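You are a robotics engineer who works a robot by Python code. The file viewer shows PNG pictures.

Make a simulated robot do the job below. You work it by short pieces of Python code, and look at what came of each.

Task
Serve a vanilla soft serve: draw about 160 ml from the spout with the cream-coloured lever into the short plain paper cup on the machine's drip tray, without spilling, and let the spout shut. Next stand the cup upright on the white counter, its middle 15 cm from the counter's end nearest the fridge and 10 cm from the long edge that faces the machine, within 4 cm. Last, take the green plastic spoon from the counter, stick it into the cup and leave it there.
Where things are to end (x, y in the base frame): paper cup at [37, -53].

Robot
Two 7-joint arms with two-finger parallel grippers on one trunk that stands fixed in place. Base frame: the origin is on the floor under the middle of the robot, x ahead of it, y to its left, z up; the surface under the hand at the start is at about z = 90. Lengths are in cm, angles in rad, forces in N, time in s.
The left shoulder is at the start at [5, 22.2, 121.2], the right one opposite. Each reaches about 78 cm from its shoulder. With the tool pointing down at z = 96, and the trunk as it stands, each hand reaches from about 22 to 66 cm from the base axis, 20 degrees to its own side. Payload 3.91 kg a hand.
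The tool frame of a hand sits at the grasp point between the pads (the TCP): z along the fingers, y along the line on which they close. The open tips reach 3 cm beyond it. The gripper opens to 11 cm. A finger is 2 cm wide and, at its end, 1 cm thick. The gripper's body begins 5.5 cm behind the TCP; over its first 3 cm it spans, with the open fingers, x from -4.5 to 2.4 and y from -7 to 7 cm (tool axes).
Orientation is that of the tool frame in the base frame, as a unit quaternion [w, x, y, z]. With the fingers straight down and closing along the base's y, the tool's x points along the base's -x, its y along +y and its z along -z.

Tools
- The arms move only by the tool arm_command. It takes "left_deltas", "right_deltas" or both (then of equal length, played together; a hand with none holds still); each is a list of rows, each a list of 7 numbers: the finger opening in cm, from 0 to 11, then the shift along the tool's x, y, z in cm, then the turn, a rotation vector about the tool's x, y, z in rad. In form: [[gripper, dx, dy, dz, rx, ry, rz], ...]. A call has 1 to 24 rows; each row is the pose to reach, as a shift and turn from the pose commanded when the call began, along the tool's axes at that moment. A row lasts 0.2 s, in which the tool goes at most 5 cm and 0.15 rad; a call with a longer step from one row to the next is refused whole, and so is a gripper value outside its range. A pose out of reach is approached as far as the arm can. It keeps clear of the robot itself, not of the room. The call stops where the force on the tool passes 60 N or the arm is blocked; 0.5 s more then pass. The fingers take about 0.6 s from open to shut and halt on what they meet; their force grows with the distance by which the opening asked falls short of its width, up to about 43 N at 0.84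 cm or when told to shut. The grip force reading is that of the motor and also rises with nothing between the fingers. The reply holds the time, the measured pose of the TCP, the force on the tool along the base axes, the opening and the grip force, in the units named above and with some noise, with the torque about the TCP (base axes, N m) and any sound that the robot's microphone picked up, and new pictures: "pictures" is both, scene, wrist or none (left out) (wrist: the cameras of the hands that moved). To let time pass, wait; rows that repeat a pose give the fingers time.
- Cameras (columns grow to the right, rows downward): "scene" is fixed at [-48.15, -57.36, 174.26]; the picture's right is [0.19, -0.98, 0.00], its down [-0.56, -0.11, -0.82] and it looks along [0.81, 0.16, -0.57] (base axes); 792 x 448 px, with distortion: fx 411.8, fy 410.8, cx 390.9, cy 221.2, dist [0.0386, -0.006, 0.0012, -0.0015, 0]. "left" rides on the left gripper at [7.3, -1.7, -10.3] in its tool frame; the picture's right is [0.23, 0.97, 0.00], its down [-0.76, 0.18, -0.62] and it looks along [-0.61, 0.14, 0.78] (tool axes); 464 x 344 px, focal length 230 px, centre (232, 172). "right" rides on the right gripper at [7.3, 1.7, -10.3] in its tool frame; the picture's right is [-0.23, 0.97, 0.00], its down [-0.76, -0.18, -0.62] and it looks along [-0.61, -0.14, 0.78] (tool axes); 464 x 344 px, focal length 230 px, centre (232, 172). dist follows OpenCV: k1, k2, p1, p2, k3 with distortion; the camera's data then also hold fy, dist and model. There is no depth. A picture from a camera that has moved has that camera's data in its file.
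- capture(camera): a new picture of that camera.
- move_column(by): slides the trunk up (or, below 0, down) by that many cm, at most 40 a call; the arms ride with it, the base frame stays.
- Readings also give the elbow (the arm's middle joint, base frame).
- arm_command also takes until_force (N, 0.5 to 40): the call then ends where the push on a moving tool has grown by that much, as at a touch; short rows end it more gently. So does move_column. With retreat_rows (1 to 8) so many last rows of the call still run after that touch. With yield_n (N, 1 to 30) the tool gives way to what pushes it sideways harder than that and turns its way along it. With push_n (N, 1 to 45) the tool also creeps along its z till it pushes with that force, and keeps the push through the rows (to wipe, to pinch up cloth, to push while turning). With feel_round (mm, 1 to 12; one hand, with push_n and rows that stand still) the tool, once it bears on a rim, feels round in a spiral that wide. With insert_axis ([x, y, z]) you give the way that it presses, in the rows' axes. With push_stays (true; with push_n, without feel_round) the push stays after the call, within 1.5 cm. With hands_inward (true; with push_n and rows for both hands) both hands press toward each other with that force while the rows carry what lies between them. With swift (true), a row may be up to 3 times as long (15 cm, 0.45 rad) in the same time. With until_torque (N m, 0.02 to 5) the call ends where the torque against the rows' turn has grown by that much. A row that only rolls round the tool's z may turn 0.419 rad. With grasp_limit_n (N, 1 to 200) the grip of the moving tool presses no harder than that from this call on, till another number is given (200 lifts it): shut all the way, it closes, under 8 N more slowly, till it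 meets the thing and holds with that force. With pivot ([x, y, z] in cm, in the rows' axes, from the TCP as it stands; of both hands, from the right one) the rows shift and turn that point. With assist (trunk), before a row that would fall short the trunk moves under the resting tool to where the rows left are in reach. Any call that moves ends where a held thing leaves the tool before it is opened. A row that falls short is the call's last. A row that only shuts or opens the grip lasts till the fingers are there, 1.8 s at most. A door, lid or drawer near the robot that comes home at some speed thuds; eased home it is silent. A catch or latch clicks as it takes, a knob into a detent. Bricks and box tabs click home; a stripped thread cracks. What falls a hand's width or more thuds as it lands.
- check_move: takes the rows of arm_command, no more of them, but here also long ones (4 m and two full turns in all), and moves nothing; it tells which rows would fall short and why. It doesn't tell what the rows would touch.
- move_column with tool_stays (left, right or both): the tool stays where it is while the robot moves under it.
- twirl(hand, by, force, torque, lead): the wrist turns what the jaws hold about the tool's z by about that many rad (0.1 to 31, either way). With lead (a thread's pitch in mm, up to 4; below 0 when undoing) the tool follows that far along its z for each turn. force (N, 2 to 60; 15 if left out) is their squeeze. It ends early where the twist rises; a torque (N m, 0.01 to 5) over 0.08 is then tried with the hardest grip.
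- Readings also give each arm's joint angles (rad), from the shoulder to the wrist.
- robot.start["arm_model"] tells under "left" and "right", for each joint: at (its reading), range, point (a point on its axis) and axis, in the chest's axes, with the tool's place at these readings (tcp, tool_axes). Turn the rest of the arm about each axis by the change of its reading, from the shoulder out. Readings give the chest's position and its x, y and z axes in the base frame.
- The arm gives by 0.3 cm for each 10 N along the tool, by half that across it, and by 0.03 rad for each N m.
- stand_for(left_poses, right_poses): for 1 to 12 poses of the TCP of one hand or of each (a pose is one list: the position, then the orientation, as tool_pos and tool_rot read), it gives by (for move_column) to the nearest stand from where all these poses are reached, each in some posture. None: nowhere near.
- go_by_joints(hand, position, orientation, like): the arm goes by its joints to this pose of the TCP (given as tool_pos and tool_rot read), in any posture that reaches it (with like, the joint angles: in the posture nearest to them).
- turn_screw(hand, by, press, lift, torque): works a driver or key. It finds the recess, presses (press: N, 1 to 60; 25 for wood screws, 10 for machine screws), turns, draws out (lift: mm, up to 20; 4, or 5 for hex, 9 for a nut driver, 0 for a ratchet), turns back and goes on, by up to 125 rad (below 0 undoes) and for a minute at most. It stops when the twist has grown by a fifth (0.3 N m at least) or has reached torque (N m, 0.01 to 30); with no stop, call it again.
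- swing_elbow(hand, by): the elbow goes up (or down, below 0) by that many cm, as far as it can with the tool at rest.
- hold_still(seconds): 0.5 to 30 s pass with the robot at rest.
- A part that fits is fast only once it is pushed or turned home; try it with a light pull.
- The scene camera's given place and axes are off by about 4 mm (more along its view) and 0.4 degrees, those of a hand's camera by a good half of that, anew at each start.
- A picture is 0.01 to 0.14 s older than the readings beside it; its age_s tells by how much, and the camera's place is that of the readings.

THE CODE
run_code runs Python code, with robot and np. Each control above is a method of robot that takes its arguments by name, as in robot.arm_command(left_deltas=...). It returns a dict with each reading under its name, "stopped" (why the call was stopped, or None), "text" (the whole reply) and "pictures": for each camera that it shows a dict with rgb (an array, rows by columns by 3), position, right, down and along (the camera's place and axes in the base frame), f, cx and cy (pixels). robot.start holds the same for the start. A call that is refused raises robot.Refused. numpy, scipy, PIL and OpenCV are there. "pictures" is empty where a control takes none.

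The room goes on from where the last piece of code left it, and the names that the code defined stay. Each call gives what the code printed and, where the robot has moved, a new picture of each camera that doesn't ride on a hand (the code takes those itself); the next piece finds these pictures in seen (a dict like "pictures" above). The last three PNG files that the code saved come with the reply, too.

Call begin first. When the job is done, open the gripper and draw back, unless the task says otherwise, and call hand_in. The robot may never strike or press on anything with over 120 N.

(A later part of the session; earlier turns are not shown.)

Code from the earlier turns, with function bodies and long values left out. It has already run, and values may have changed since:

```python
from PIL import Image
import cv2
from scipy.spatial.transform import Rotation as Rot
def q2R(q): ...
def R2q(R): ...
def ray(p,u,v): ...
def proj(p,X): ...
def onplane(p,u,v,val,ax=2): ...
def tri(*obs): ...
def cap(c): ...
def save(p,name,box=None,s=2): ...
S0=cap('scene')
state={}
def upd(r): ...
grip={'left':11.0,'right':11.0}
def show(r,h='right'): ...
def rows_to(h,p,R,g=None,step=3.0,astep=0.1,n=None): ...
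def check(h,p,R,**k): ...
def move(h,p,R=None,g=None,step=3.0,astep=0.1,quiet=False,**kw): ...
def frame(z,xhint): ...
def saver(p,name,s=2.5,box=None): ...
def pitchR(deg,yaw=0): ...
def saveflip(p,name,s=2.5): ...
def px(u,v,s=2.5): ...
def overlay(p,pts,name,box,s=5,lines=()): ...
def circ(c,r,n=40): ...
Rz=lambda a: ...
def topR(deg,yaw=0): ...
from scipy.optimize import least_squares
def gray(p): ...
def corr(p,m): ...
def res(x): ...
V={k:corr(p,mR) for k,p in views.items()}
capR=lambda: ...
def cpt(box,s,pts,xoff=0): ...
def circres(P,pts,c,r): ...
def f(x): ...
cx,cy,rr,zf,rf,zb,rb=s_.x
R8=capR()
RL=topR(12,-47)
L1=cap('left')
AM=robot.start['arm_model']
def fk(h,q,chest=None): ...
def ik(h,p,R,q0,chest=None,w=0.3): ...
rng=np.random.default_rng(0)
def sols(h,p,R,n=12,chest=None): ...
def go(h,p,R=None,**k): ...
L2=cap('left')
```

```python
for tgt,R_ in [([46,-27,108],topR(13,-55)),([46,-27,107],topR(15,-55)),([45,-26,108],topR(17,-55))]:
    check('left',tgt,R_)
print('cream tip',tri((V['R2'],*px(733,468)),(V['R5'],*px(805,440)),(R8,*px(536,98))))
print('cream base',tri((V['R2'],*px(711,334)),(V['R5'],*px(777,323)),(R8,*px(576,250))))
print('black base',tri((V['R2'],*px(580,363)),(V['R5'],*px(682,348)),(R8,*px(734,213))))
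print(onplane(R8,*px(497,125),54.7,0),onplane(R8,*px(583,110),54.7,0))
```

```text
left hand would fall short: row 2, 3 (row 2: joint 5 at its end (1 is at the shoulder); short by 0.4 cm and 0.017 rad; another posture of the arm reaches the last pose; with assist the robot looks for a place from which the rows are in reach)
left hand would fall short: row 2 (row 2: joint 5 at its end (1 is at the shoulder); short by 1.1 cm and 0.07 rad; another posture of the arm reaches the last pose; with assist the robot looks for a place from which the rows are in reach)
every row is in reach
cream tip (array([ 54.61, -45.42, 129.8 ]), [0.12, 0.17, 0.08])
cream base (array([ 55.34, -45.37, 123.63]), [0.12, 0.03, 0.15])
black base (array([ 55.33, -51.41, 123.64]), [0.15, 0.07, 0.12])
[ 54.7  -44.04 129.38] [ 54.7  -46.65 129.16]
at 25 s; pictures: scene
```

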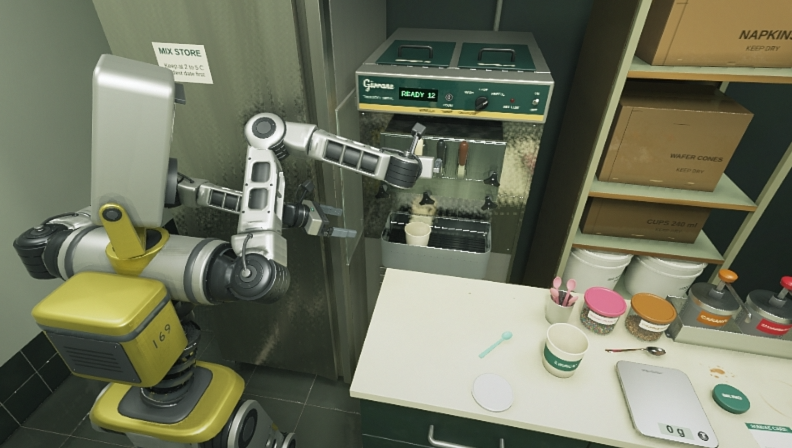

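```python
r=go('left',[45,-26,108],topR(17,-55))
r=move('right',[47,-45.4,129.5],topR(20),g=4.6,quiet=True)
r=go('right',[50.2,-45.4,129.0],topR(20),step=1.5)
L3=cap('left'); saver(L3,'a.png'); R9=capR(); saver(R9,'b.png')
```

```text
t 26.0 stopped None pos [45.19, -25.95, 108.27] rot [0.273, 0.716, -0.375, 0.521] F [0.3, -0.6, -0.1] T [0.03, -0.01, 0.01] w 11.01 gf 0.2
   q [1.171, -0.096, -1.403, 1.517, -2.854, 0.747, 0.913] elbow [32.4, 17.51, 109.83] chest [0.04, 0.01, 121.15]
   > left joints allow a turn about the tool's z of: [0.0, 0.0]
t 27.9 stopped None pos [50.28, -45.33, 128.87] rot [0.002, 0.819, 0.002, 0.574] F [-0.1, 0.1, -0.7] T [0.03, -0.01, 0.0] w 4.59 gf 0.0
   q [2.19, -0.248, 1.717, 1.841, 2.217, 1.47, -1.677] elbow [28.73, -16.5, 137.89] chest [0.04, 0.02, 121.15]
   > right joints allow a turn about the tool's z of: [5.061, -1.92]
at 28 s; pictures: scene, a.png, b.png
```

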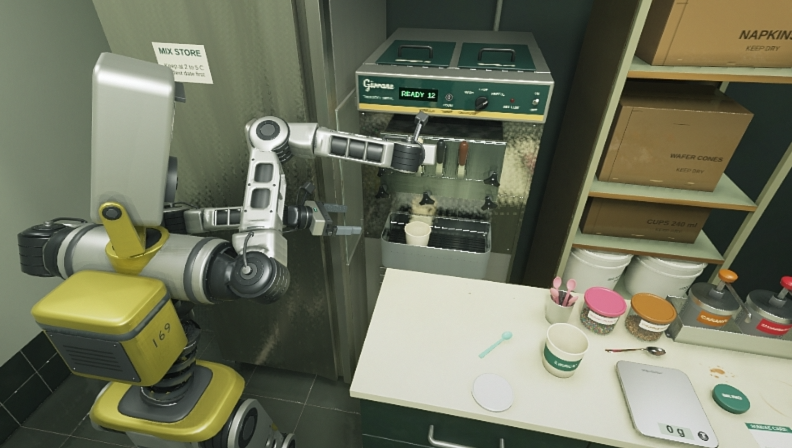

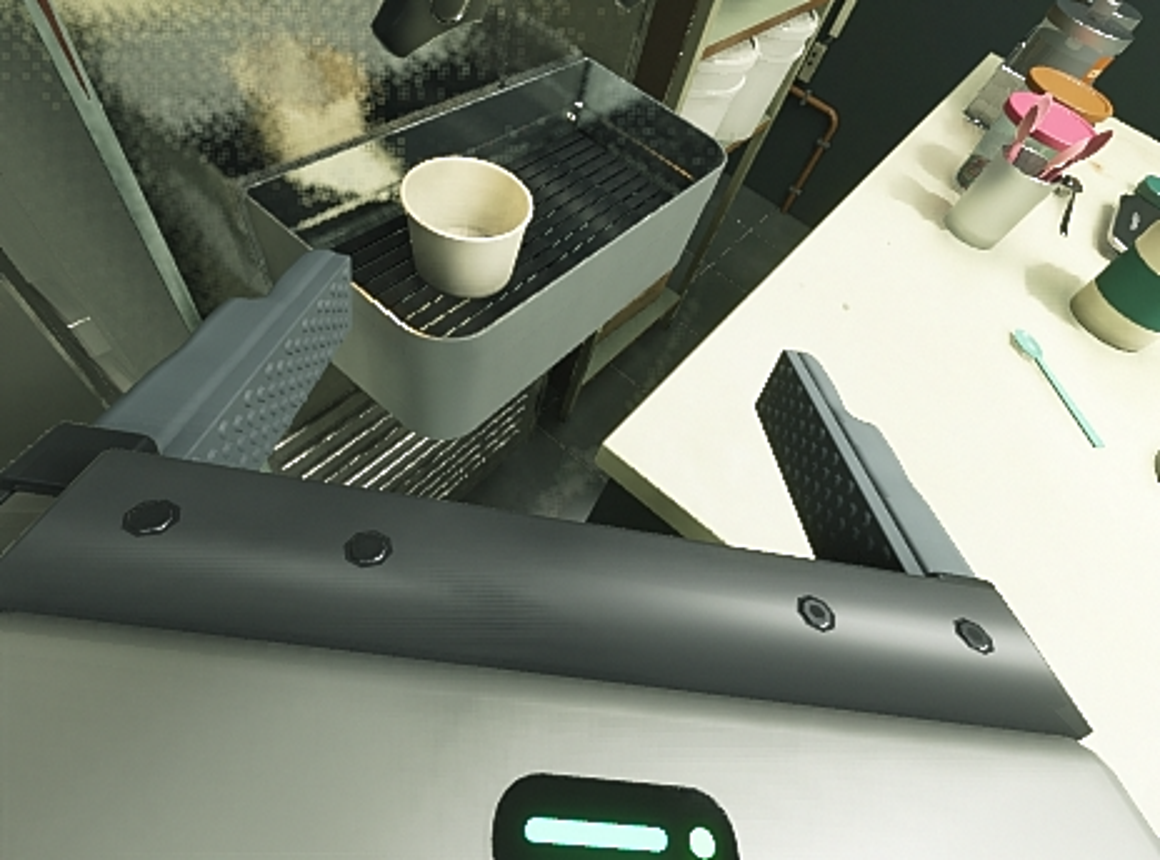

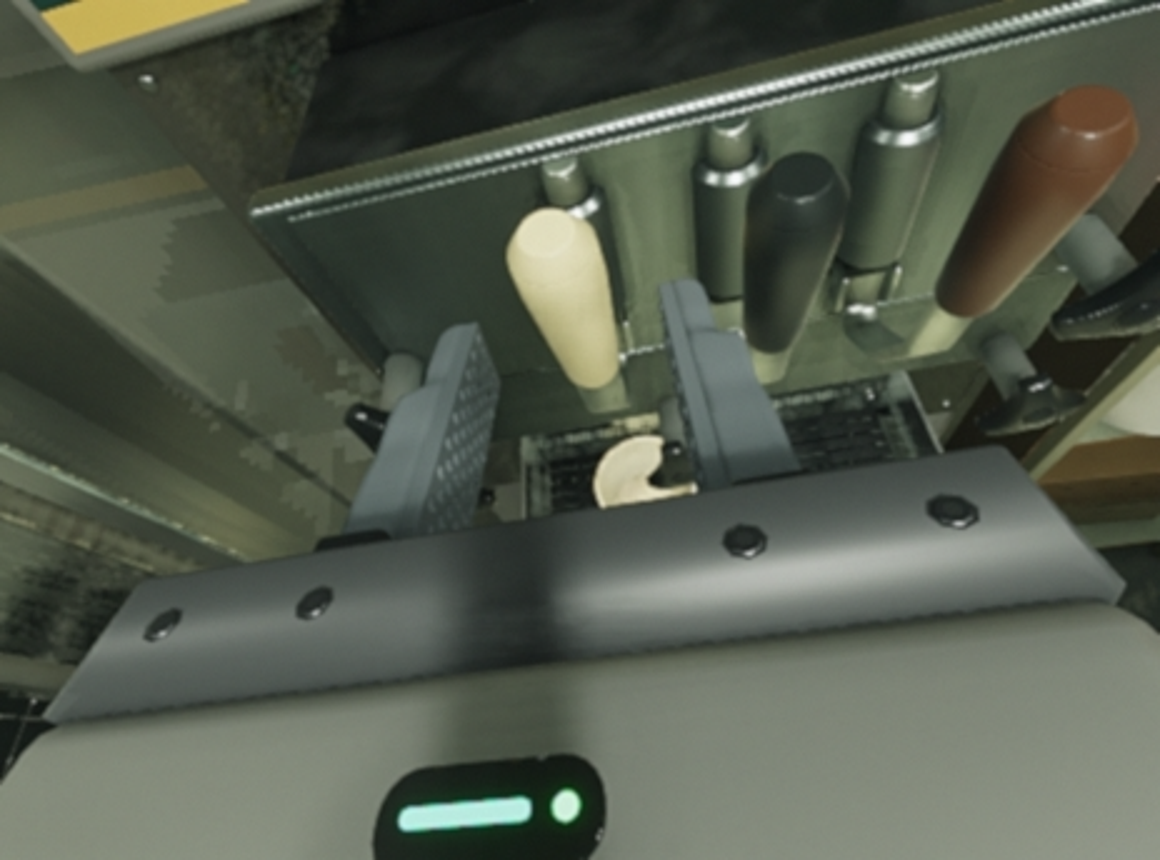

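```python
r=move('right',[54.2,-45.4,127.7],topR(20),g=4.0,step=1.0,until_force=6)
R10=capR(); saver(R10,'a.png')
piv=np.array([61.3,-45.4,117.0])
def arc_pose(p0,R0_,deg):
    Q=Rot.from_euler('y',-deg,degrees=True).as_matrix()
    return piv+Q@(p0-piv),Q@R0_
def rows_poses(h,poses,g):
    p0,R0_=state[h]['p'],state[h]['R']
    return [[float(g),*map(float,R0_.T@(p-p0)),*map(float,Rot.from_matrix(R0_.T@R).as_rotvec())] for p,R in poses]
p0,Rg=state['right']['p'].copy(),state['right']['R'].copy()
print([arc_pose(p0,Rg,d)[0] for d in (10,20,30,40)])
print(robot.check_move(right_deltas=rows_poses('right',[arc_pose(p0,Rg,d) for d in range(4,48,4)],4.0))['text'])
```

```text
t 30.0 stopped None pos [54.19, -45.53, 127.6] rot [-0.002, 0.819, 0.0, 0.573] F [-0.7, 0.2, -0.6] T [0.02, 0.0, 0.0] w 3.97 gf 0.1
   q [2.147, -0.227, 1.768, 1.728, 2.26, 1.377, -1.634] elbow [29.95, -17.52, 136.93] chest [0.04, 0.03, 121.1]
   > right joints allow a turn about the tool's z of: [5.061, -1.92]
[array([ 52.46, -45.53, 126.2 ]), array([ 50.99, -45.53, 124.53]), array([ 49.84, -45.53, 122.62]), array([ 49.04, -45.53, 120.55])]
every row is in reach
at 30 s; pictures: scene, a.png
```

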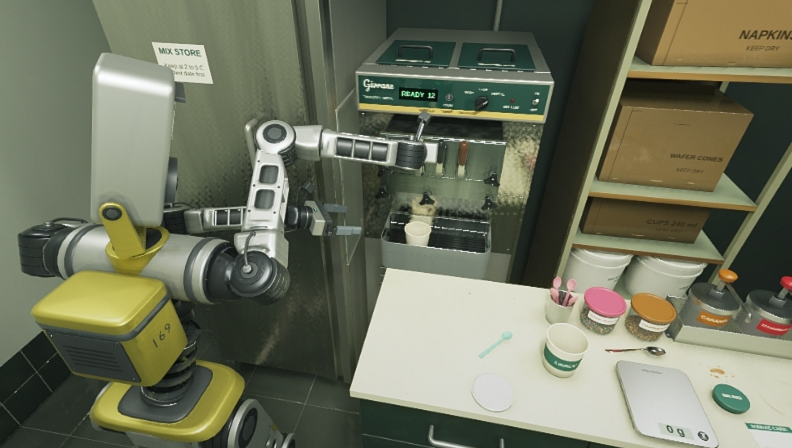

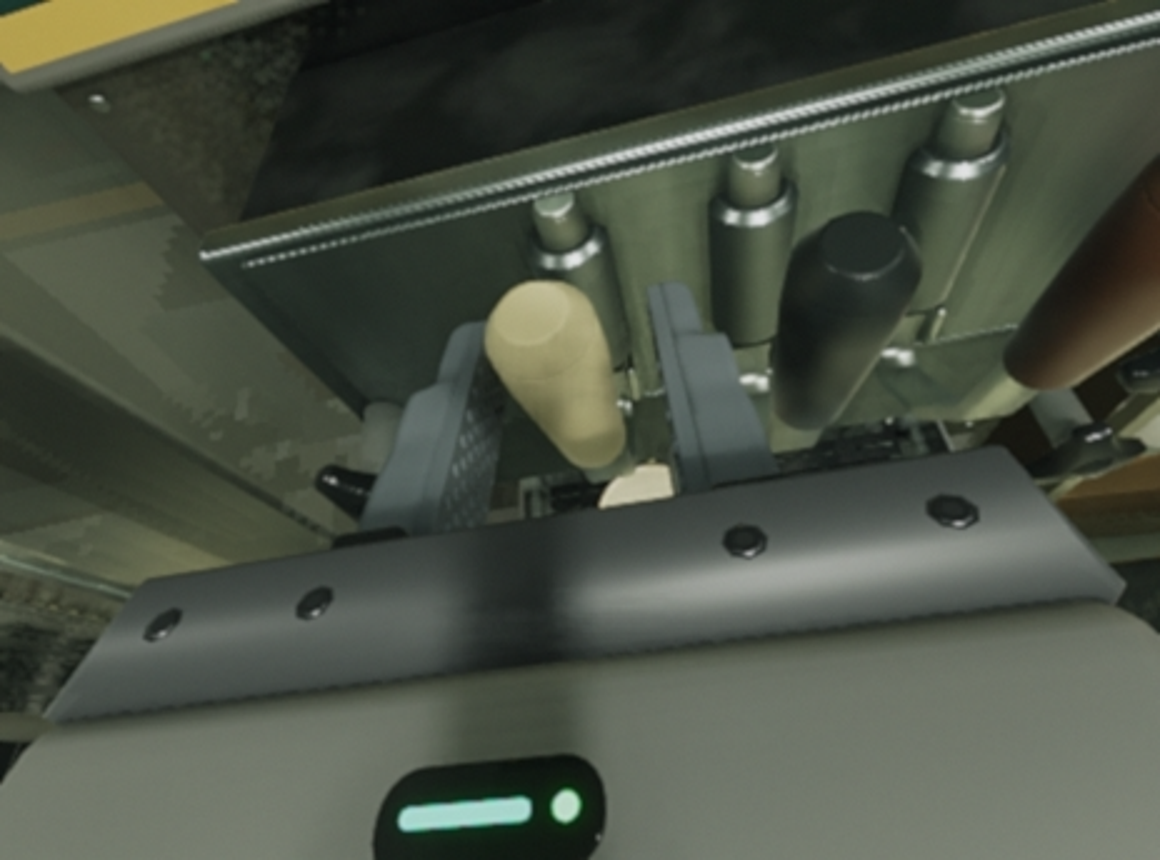

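```python
def setgrip(h,g,n=3,**kw):
    grip[h]=g
    return upd(robot.arm_command(**{h+'_deltas':[[g,0,0,0,0,0,0]]*n},**kw))
r=setgrip('right',0,5,grasp_limit_n=30); show(r)
p0,Rg=state['right']['p'].copy(),state['right']['R'].copy()
cmd={'p':p0.copy(),'R':Rg.copy(),'a':0.0}
def lever(angles,**kw):
    # rows from the commanded pose, tracked here
    rows=[]
    for a in angles:
        p,R=arc_pose(p0,Rg,a)
        rows.append([0.0,*map(float,cmd['R'].T@(p-cmd['p'])),*map(float,Rot.from_matrix(cmd['R'].T@R).as_rotvec())])
    r=upd(robot.arm_command(right_deltas=rows,**kw))
    cmd['p'],cmd['R']=arc_pose(p0,Rg,angles[-1]); cmd['a']=angles[-1]
    d=state['right']['p']-piv; d0=p0-piv
    am=np.degrees(np.arctan2(d[2],d[0])-np.arctan2(d0[2],d0[0]))
    print('t',r['time'],'cmd',angles[-1],'meas',round(am,1),'rad',round(np.hypot(d[0],d[2]),2),'F',r['right_wrist_force'],'T',r['right_ft_torque'],'w',r['right_gripper_width'],r['stopped'])
    return r
def capt(c='left'):
    r=robot.capture(camera=c); p=r['pictures'][c]; p['t']=r.get('time'); return p
def strip(ps,name,box=(140,0,240,130),s=3,cols=6):
    ims=[]
    for p in ps:
        im=np.array(Image.fromarray(p['rgb']).crop(box).resize(((box[2]-box[0])*s,(box[3]-box[1])*s),Image.BICUBIC))
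        cv2.putText(im,str(p.get('t')),(5,20),cv2.FONT_HERSHEY_SIMPLEX,0.6,(255,0,0),2); ims.append(im)
    while len(ims)%min(cols,len(ims)): ims.append(np.zeros_like(ims[0]))
    c=min(cols,len(ims))
    Image.fromarray(np.vstack([np.hstack(ims[i:i+c]) for i in range(0,len(ims),c)])).save(name)
ps=[capt()]; Lbase=ps[0]
r=lever([2,4]); ps.append(capt())
if not r['stopped'] and np.linalg.norm(r['right_wrist_force'])<30:
    r=lever([6,8]); ps.append(capt()); Rp=capR()
    lever([4,0])
else: lever([0])
ps.append(capt())
strip(ps,'a.png',s=4); saver(Rp,'b.png',2)
```

```text
t 31.5 stopped None pos [54.06, -45.29, 127.67] rot [-0.003, 0.82, 0.001, 0.573] F [-1.8, 4.3, 0.0] T [0.01, 0.0, -0.07] w 2.34 gf 25.4
   q [2.145, -0.227, 1.77, 1.728, 2.26, 1.381, -1.634] elbow [29.88, -17.58, 136.49] chest [-0.07, 0.02, 121.12]
   > right joints allow a turn about the tool's z of: [5.061, -1.92]
t 32.2 cmd 4 meas 2.8 rad 12.76 F [2.5, 2.0, 0.9] T [0.04, -0.06, -0.09] w 2.34 None
t 33.1 cmd 8 meas 6.7 rad 12.78 F [5.2, 3.0, 0.6] T [-0.09, -0.06, -0.08] w 2.34 None
t 34.2 cmd 0 meas 0.2 rad 12.89 F [-2.5, 3.6, -0.5] T [0.01, -0.03, 0.3] w 2.34 None
at 34 s; pictures: scene, a.png, b.png
```

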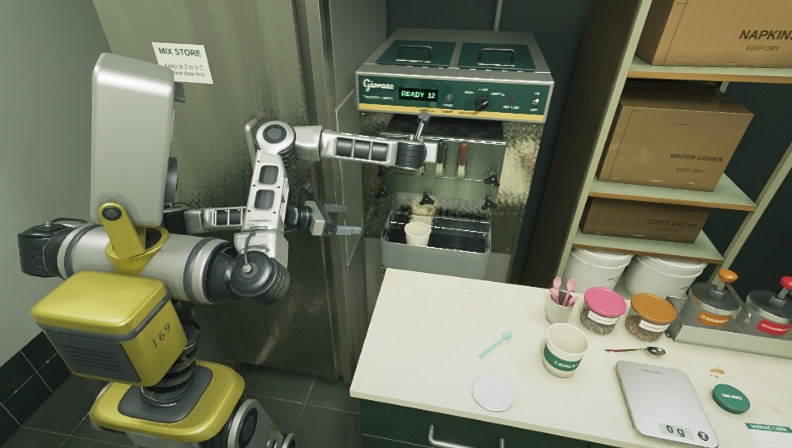

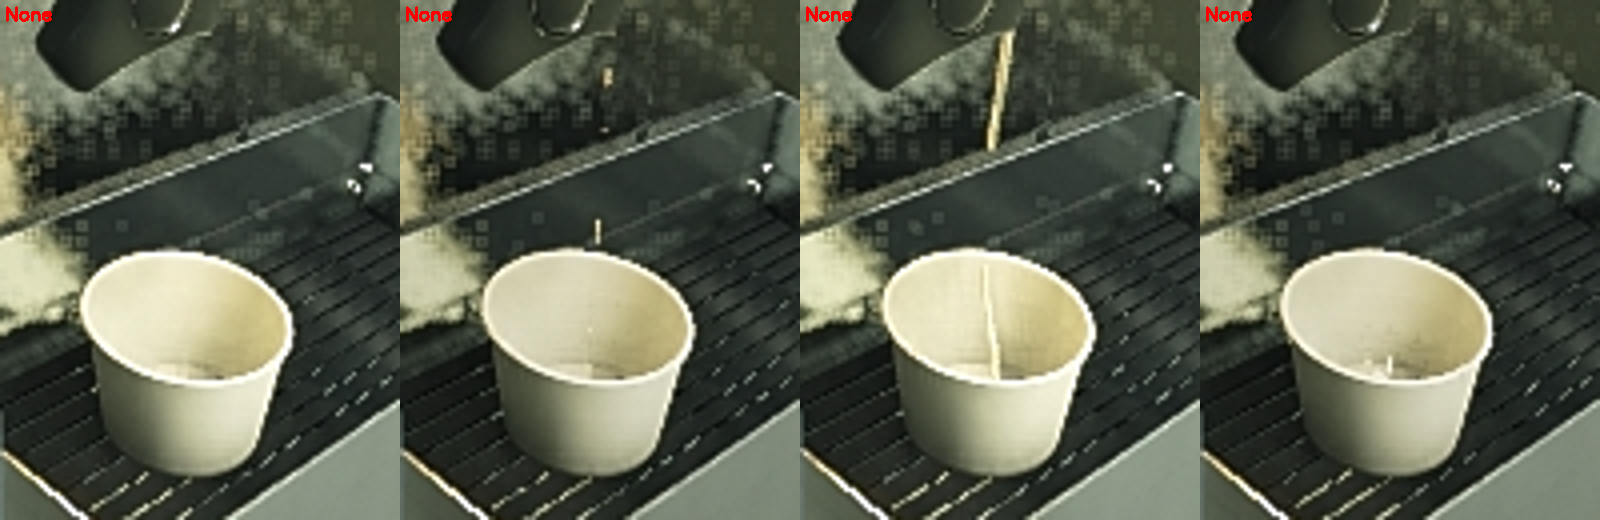

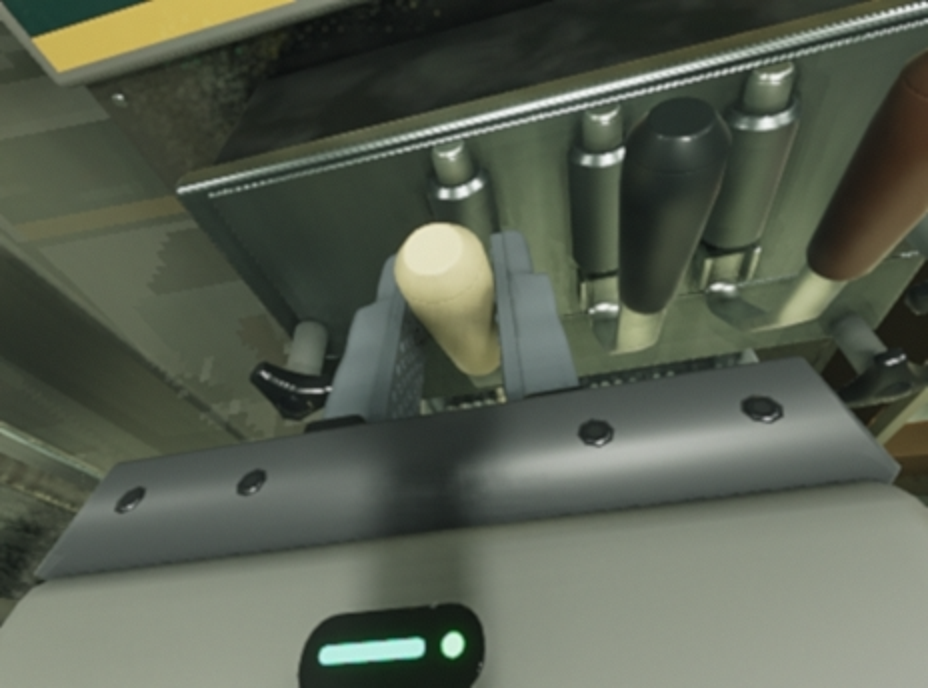

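```python
ps=[]
def snap(r):
    p=r['pictures']['left'] if 'left' in r.get('pictures',{}) else cap('left')
    p['t']=r['time']; ps.append(p); return p
r=lever([5,11,16]); snap(r)
r=lever([16,16]); snap(r)
r=lever([16,16]); snap(r)
r=lever([10,4,0]); snap(r)
r=upd(robot.hold_still(seconds=1.0)); snap(r)
strip(ps,'a.png',s=4,cols=5)
```

```text
t 36.4 cmd 16 meas 14.0 rad 12.63 F [4.6, 1.7, 1.8] T [-0.01, -0.03, 0.1] w 2.34 None
t 37.0 cmd 16 meas 14.0 rad 12.63 F [4.7, 1.1, 0.9] T [-0.02, -0.02, 0.1] w 2.34 None
t 37.6 cmd 16 meas 14.0 rad 12.63 F [5.6, 1.9, 1.5] T [-0.02, -0.02, 0.08] w 2.34 None
t 38.7 cmd 0 meas -0.3 rad 12.97 F [-0.6, 3.0, 0.9] T [-0.05, -0.08, 0.08] w 2.34 None
at 40 s; pictures: scene, a.png
```

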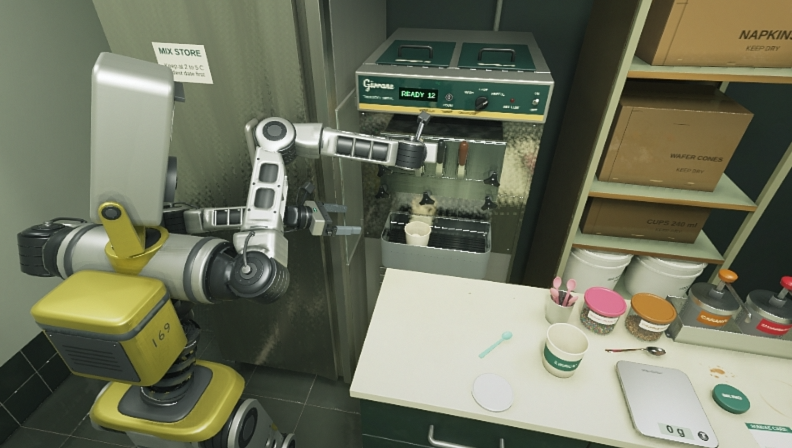

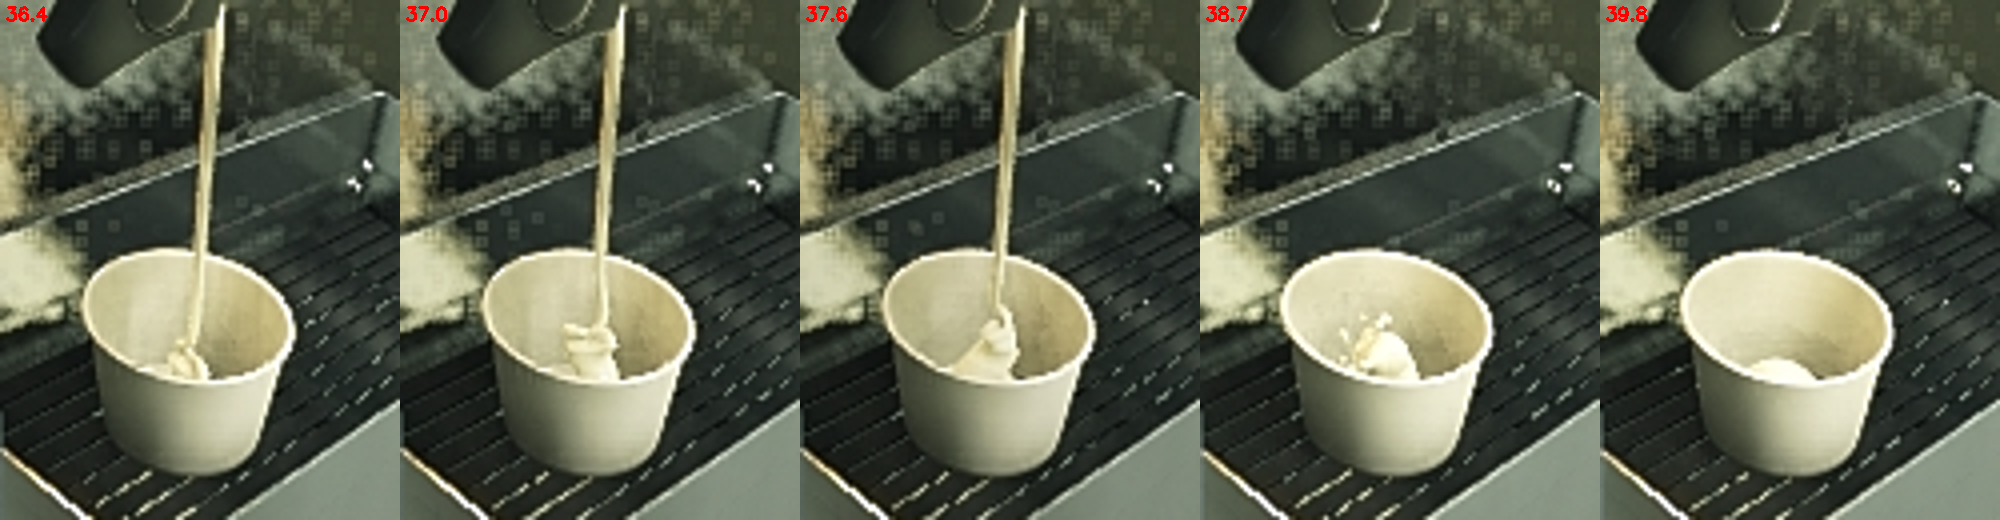

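```python
ps=[]
r=lever([5,11,16]); snap(r)
for i in range(4):
    r=lever([16]*5); snap(r)
r=lever([10,4,0]); snap(r)
for i in range(2):
    r=upd(robot.hold_still(seconds=1.5)); snap(r)
strip(ps,'a.png',box=(150,30,230,130),s=5,cols=4)
```

```text
t 41.1 cmd 16 meas 15.3 rad 12.65 F [5.6, 1.2, 1.2] T [-0.02, -0.04, 0.09] w 2.34 None
t 42.4 cmd 16 meas 15.3 rad 12.65 F [6.3, 1.8, 1.5] T [-0.02, -0.02, 0.12] w 2.32 None
t 43.6 cmd 16 meas 15.3 rad 12.65 F [5.4, 1.9, 1.0] T [-0.02, 0.01, 0.09] w 2.32 None
t 44.8 cmd 16 meas 15.3 rad 12.65 F [4.6, 0.6, 1.1] T [0.01, -0.03, 0.15] w 2.32 None
t 46.0 cmd 16 meas 15.3 rad 12.65 F [5.3, 1.7, 1.9] T [0.0, -0.02, 0.09] w 2.32 None
t 47.0 cmd 0 meas 0.2 rad 12.81 F [0.7, 4.4, 1.0] T [0.05, 0.0, -0.05] w 2.36 None
at 50 s; pictures: scene, a.png
```

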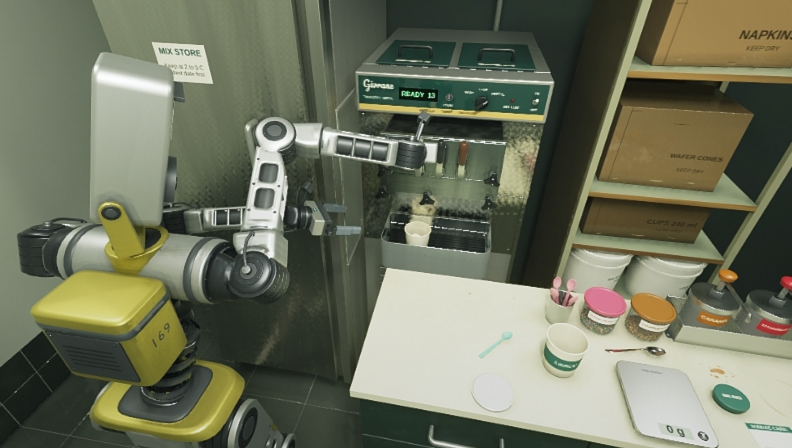

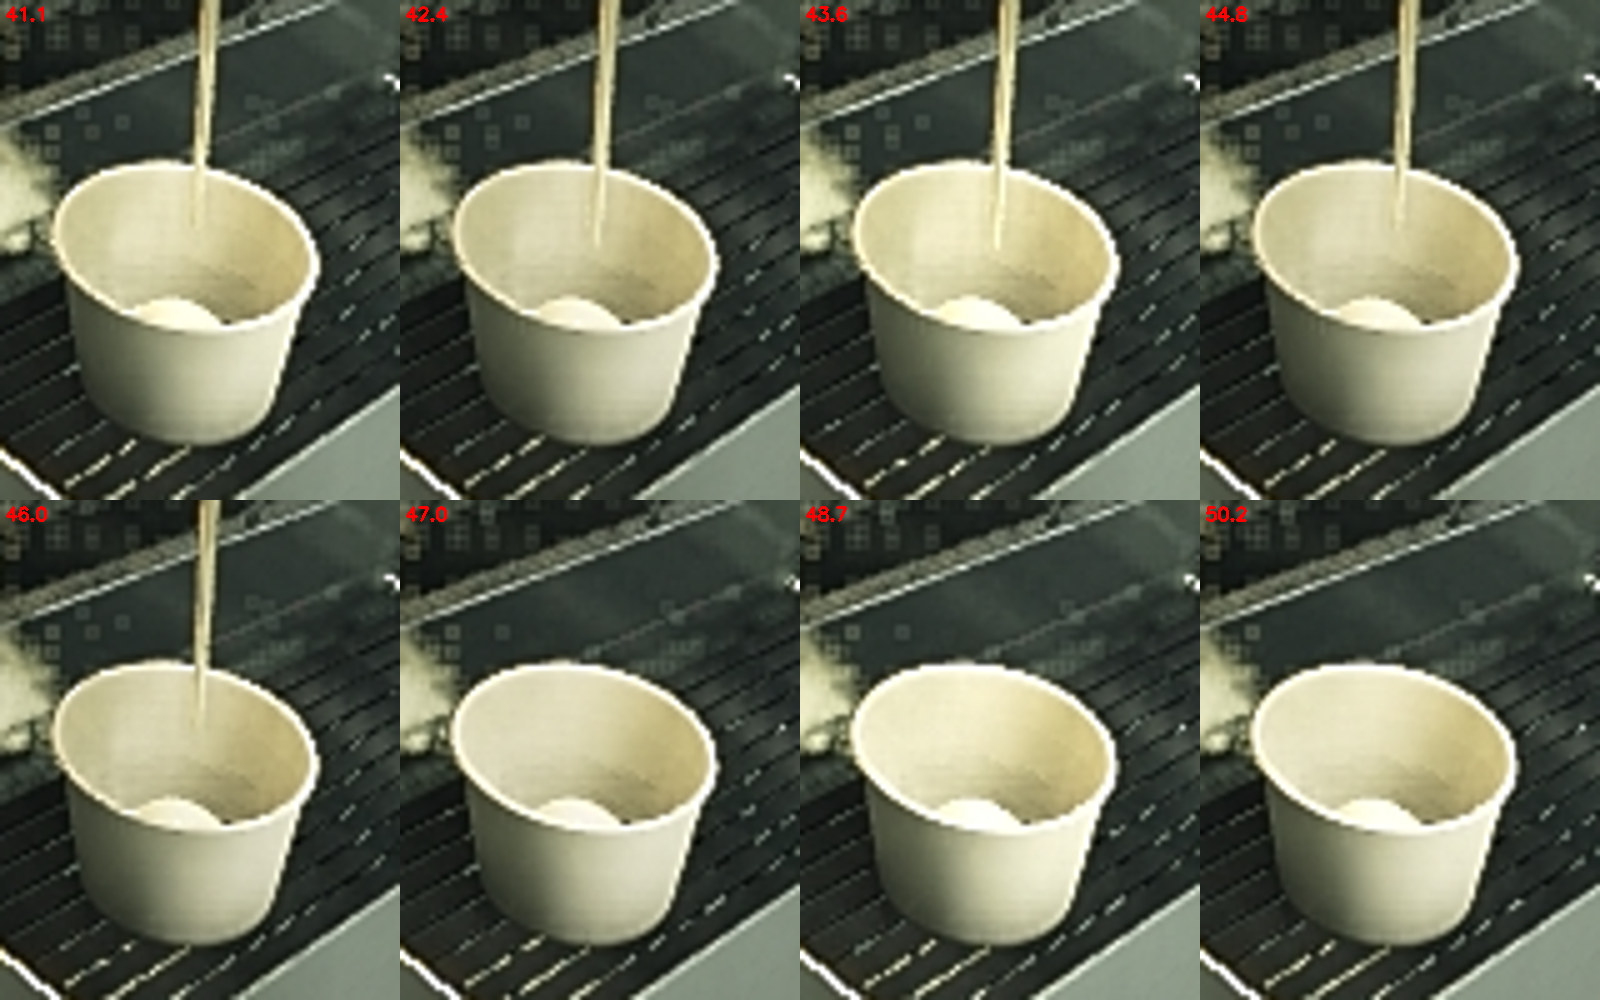

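```python
r=setgrip('right',4.0,4); show(r)
r=move('right',[47,-45.4,129.5],topR(20),step=2,quiet=True)
Ra=capR()
r=go('right',[44,-48,112],topR(25),g=11,quiet=True)
r=go('right',[52,-46,103.8],topR(28))
Rb=capR(); saver(Ra,'a.png',2); saver(Rb,'b.png'); Lb=cap('left'); saver(Lb,'c.png')
```

```text
t 52.2 stopped None pos [54.08, -45.34, 127.58] rot [-0.004, 0.818, 0.002, 0.575] F [0.6, -0.6, -0.2] T [-0.01, 0.02, -0.03] w 4.02 gf 0.1
   q [2.185, -0.218, 1.813, 1.731, 2.236, 1.356, -1.665] elbow [29.52, -17.77, 137.59] chest [-0.06, 0.04, 121.13]
   > right joints allow a turn about the tool's z of: [5.061, -1.92]
t 56.3 stopped None pos [52.35, -45.75, 103.88] rot [-0.004, 0.857, -0.002, 0.515] F [0.3, -0.8, 0.2] T [0.01, -0.02, -0.02] w 11.01 gf 0.0
   q [1.845, -0.08, 2.129, 1.799, 2.529, 1.332, -2.086] elbow [33.89, -21.43, 127.82] chest [-0.1, -0.01, 120.99]
   > right joints allow a turn about the tool's z of: [5.411, -1.047]
at 56 s; pictures: scene, a.png, b.png, c.png
```

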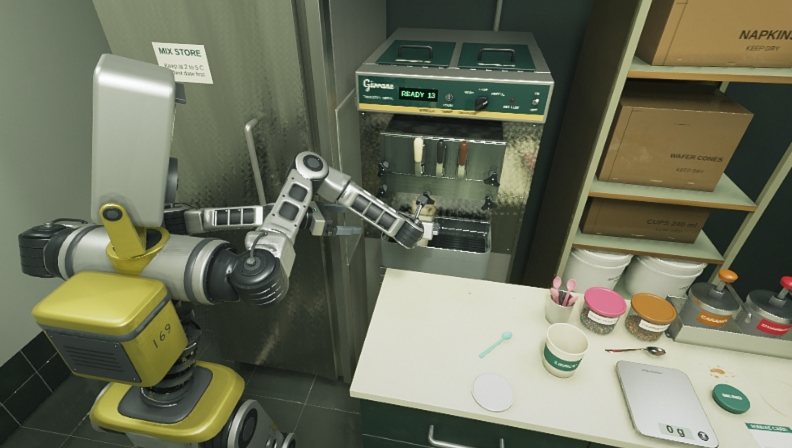

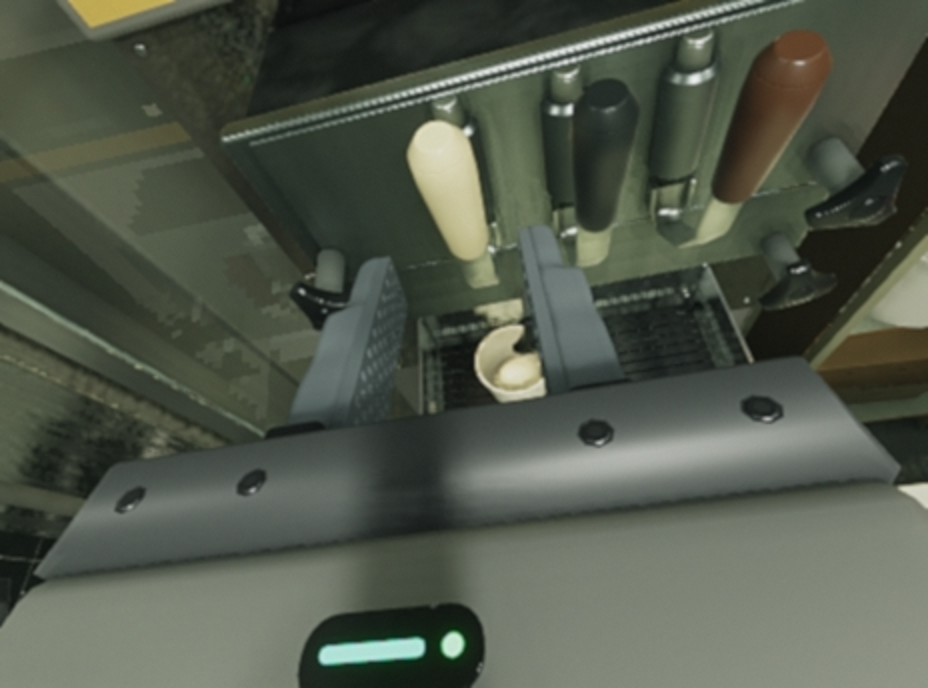

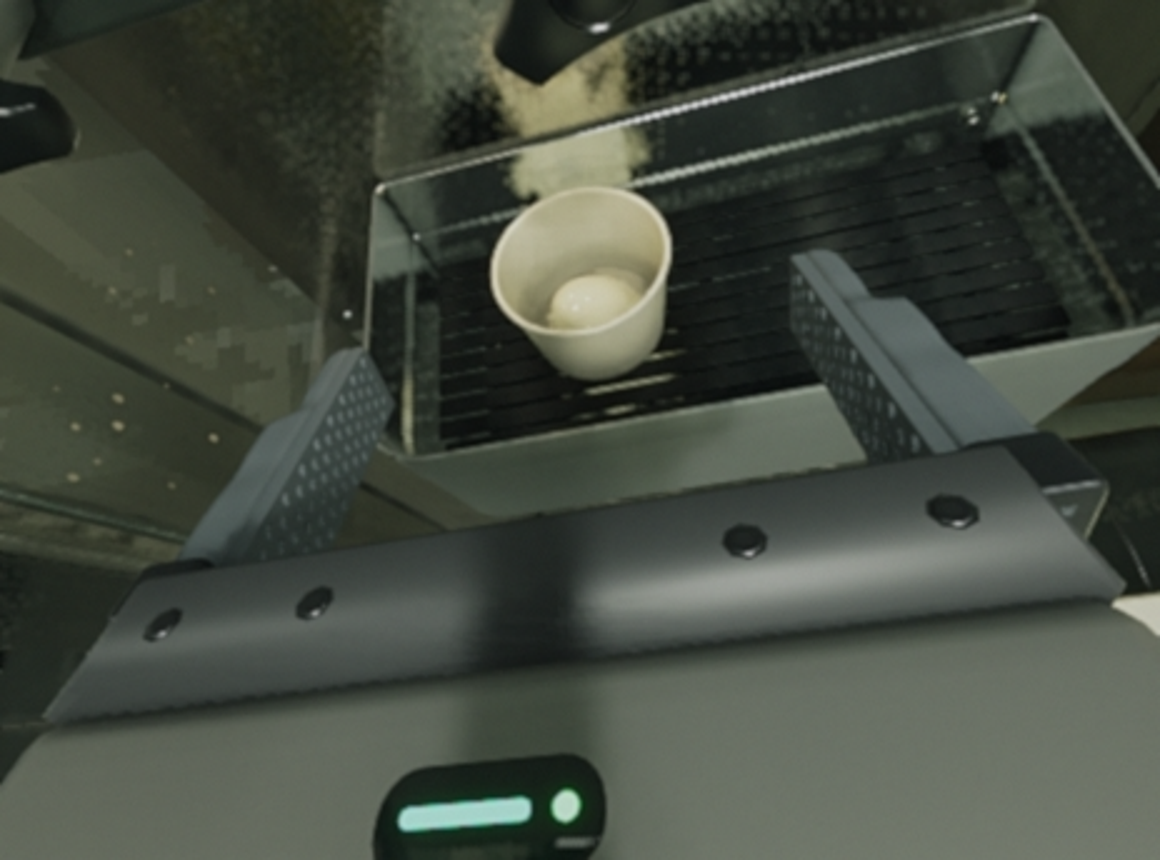

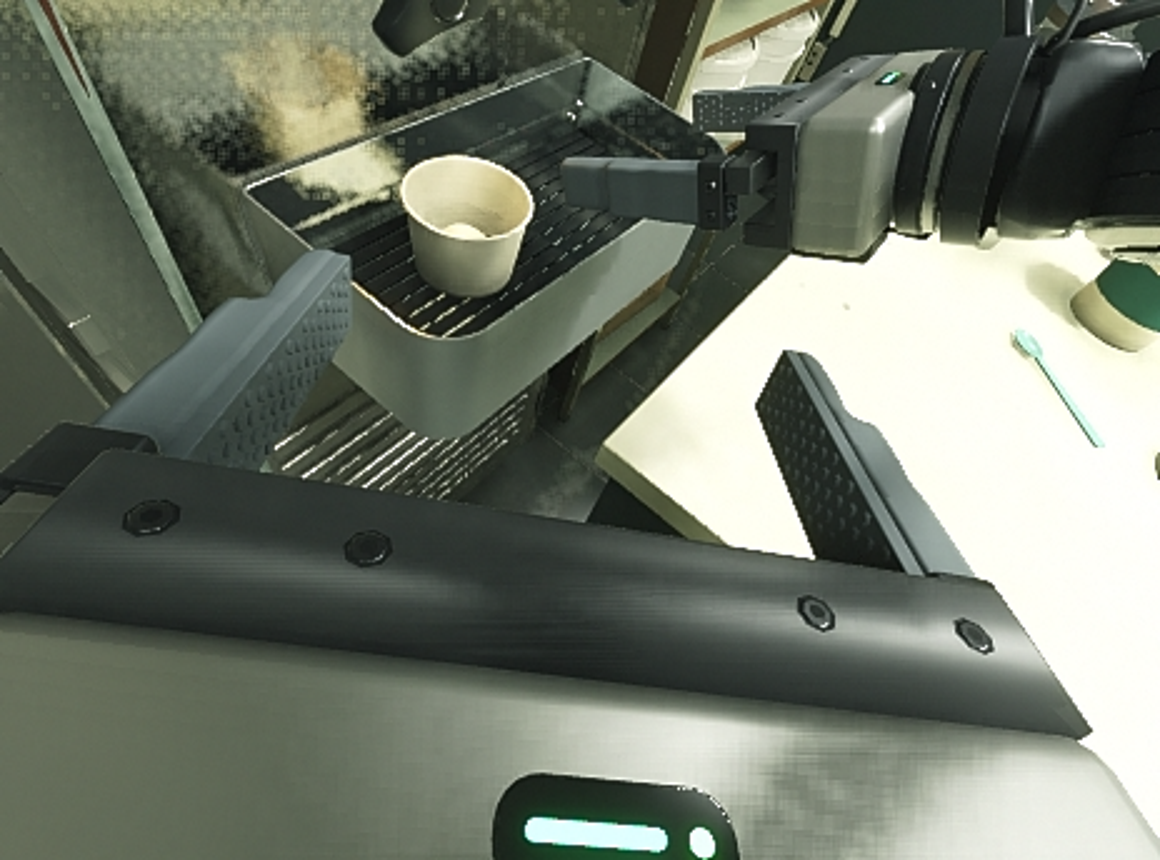

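```python
def rin(z): return 3.48+(z-87.43)*(4.27-3.48)/(92.85-87.43)
def vol(z):
    r0,r1=rin(87.43),rin(z); return np.pi*(z-87.43)/3*(r0*r0+r0*r1+r1*r1)
print([(z,round(vol(z))) for z in (88,88.5,89,89.5,90,90.5,91,91.5,92,92.85)])
C=[circ([cx,cy,92.73],rr,40),circ([cx,cy,zf],rf,30)]
ims=[overlay(V['R7'],C,None,(207,72,292,157),10),overlay(Rb,C,None,(190,68,275,153),10)]
Image.fromarray(np.hstack(ims)).save('a.png')
S1=cap('scene')
ims=[overlay(S0,[],None,(395,210,445,260),12),overlay(S1,[],None,(395,210,445,260),12),overlay(Ra,[],None,(225,155,285,215),10)]
Image.fromarray(np.hstack(ims)).save('b.png')
print(state['last']['text'])
```

```text
[(88, 22), (88.5, 43), (89, 64), (89.5, 86), (90, 109), (90.5, 132), (91, 157), (91.5, 183), (92, 209), (92.85, 257)]
time: 56.3
left_tool_pos: [45.11, -26.08, 108.32]
left_tool_rot: [0.274, 0.716, -0.375, 0.521]
left_wrist_force: [0.3, 0.3, -0.5]
left_ft_torque: [0.02, 0.0, -0.01]
left_gripper_width: 11.01
left_gripper_force: 0.1
left_joint angles: [1.175, -0.098, -1.401, 1.52, -2.85, 0.75, 0.915]
left_elbow: [32.4, 17.61, 109.8]
right_tool_pos: [52.35, -45.75, 103.88]
right_tool_rot: [-0.004, 0.857, -0.002, 0.515]
right_wrist_force: [0.3, -0.8, 0.2]
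right_ft_torque: [0.01, -0.02, -0.02]
right_gripper_width: 11.01
right_gripper_force: 0.0
right_joint angles: [1.845, -0.08, 2.129, 1.799, 2.529, 1.332, -2.086]
right_elbow: [33.89, -21.43, 127.82]
right joints allow a turn about the tool's z of: [5.411, -1.047]
trunk travel left (down, up): [-45.4, 2.9]
chest position: [-0.1, -0.01, 120.99]
chest axes: [[1.0, 0.0, 0.0001], [0.0, 1.0, 0.0], [-0.0001, 0.0, 1.0]]
at 56 s; pictures: a.png, b.png
```

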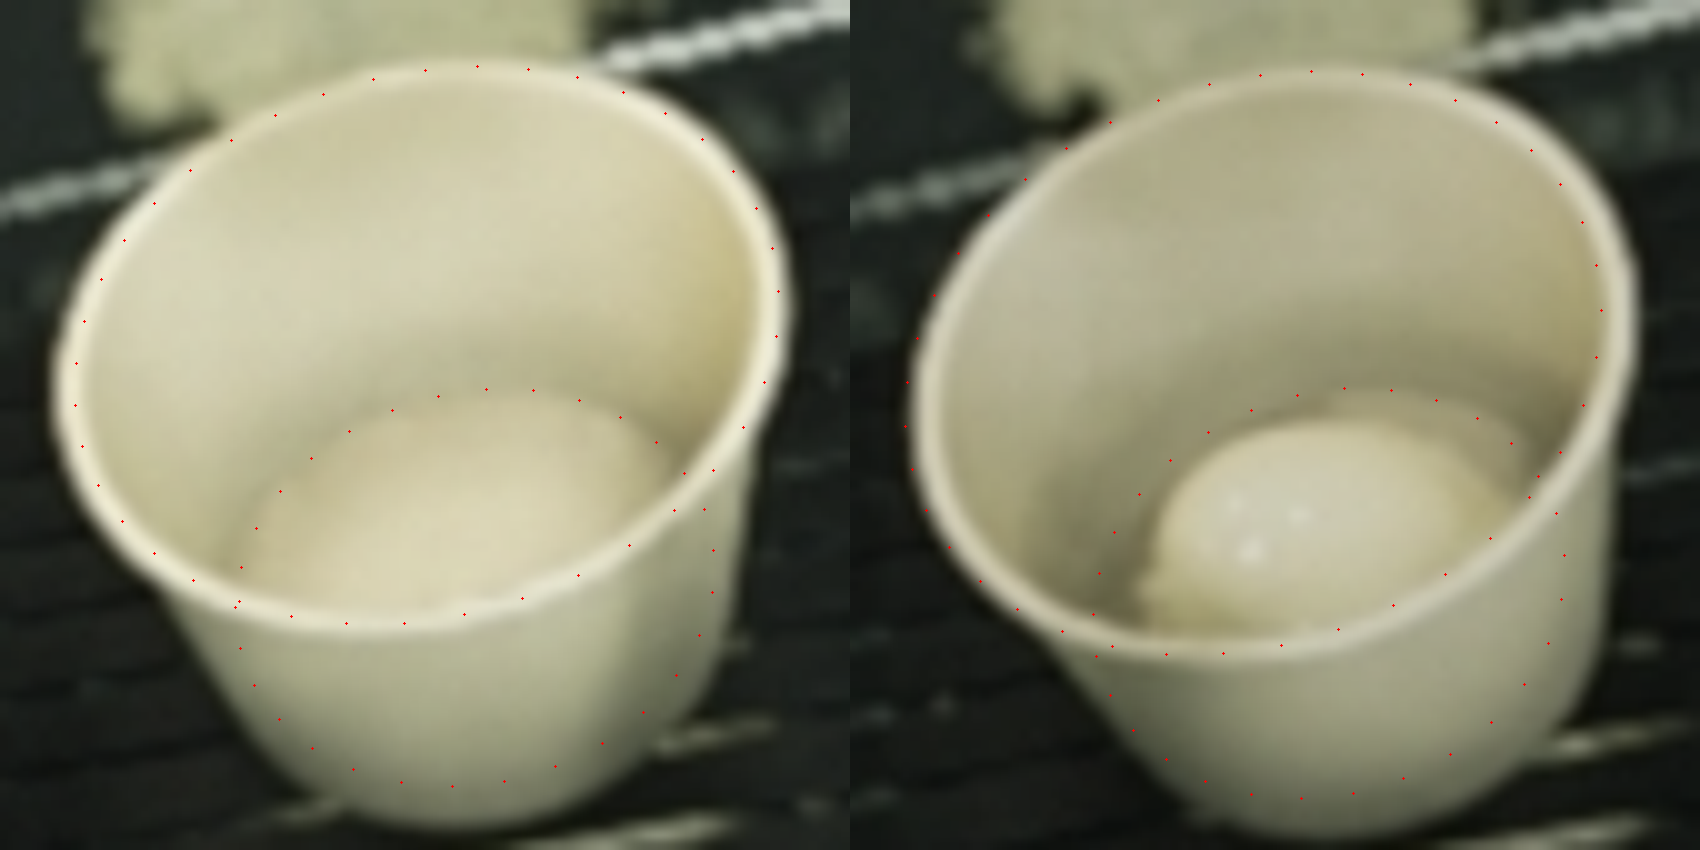

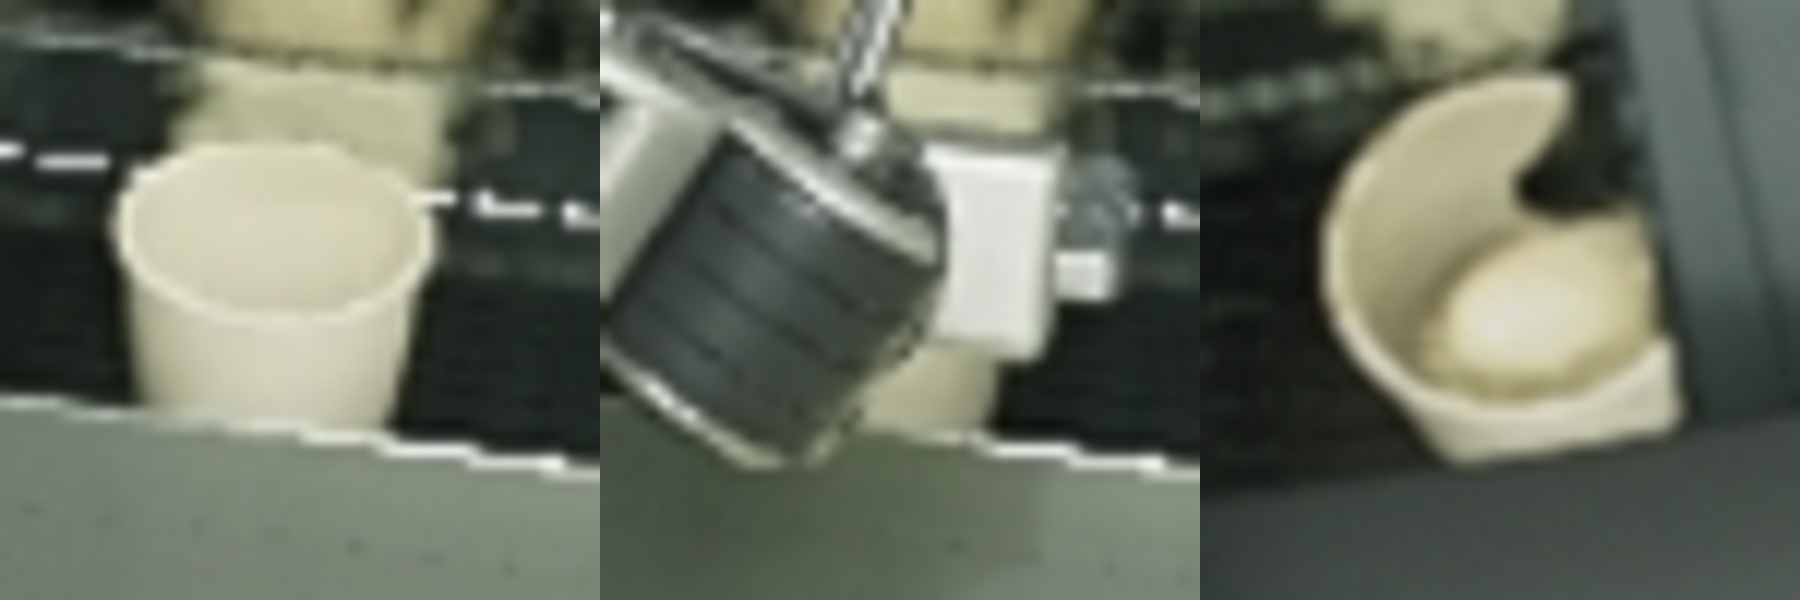

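```python
Pt,Rt=state['right']['p'],state['right']['R']
def totool(X): return Rt.T@(X-Pt)
for n,uv,yy in [('tip top',(565,159),6.5),('tip bot',(565,205),6.5),('rail front top',(745,124),5.5),('rail front bot',(745,244),5.5),('rail back bot',(793,249),5.5),('hous bot back',(870,259),5),('hous top back',(885,118),5),('ring bot',(915,237),2),('ring2 bot',(975,245),2),('wrist bot',(1050,238),2),('ring top',(950,52),0),('ring2 top',(1010,38),0)]:
    print(n,totool(onplane(Lb,*px(*uv),Pt[1]+yy,1)))
def boxpts(x0,x1,y0,y1,z0,z1,n=12):
    o=[]
    for t in np.linspace(0,1,n):
        for a in (0,1):
            for b in (0,1):
                o+=[[x0+(x1-x0)*t,(y0,y1)[a],(z0,z1)[b]],[(x0,x1)[a],y0+(y1-y0)*t,(z0,z1)[b]],[(x0,x1)[a],(y0,y1)[b],z0+(z1-z0)*t]]
    return np.array(o)
overlay(Lb,[boxpts(-4.5,2.4,-7,7,-8.5,-5.5)@Rt.T+Pt,boxpts(-1,1,5.5,6.5,-3,3,5)@Rt.T+Pt,boxpts(-1,1,-6.5,-5.5,-3,3,5)@Rt.T+Pt],'a.png',(210,0,464,140),6)
saver(S1,'b.png',8,(370,170,470,270))
```

```text
tip top [ 1.33 -6.5   2.64]
tip bot [-0.74 -6.48  3.13]
rail front top [ 2.47 -5.54 -5.44]
rail front bot [-2.04 -5.51 -5.51]
rail back bot [-2.01 -5.52 -7.53]
hous bot back [ -2.26  -5.03 -10.27]
hous top back [  2.51  -5.07 -10.04]
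ring bot [ -2.53  -2.03 -11.06]
ring2 bot [ -2.62  -2.04 -13.13]
wrist bot [ -2.1   -2.06 -15.29]
ring top [  3.39  -0.08 -10.57]
ring2 top [  3.68  -0.09 -12.29]
at 56 s; pictures: a.png, b.png
```

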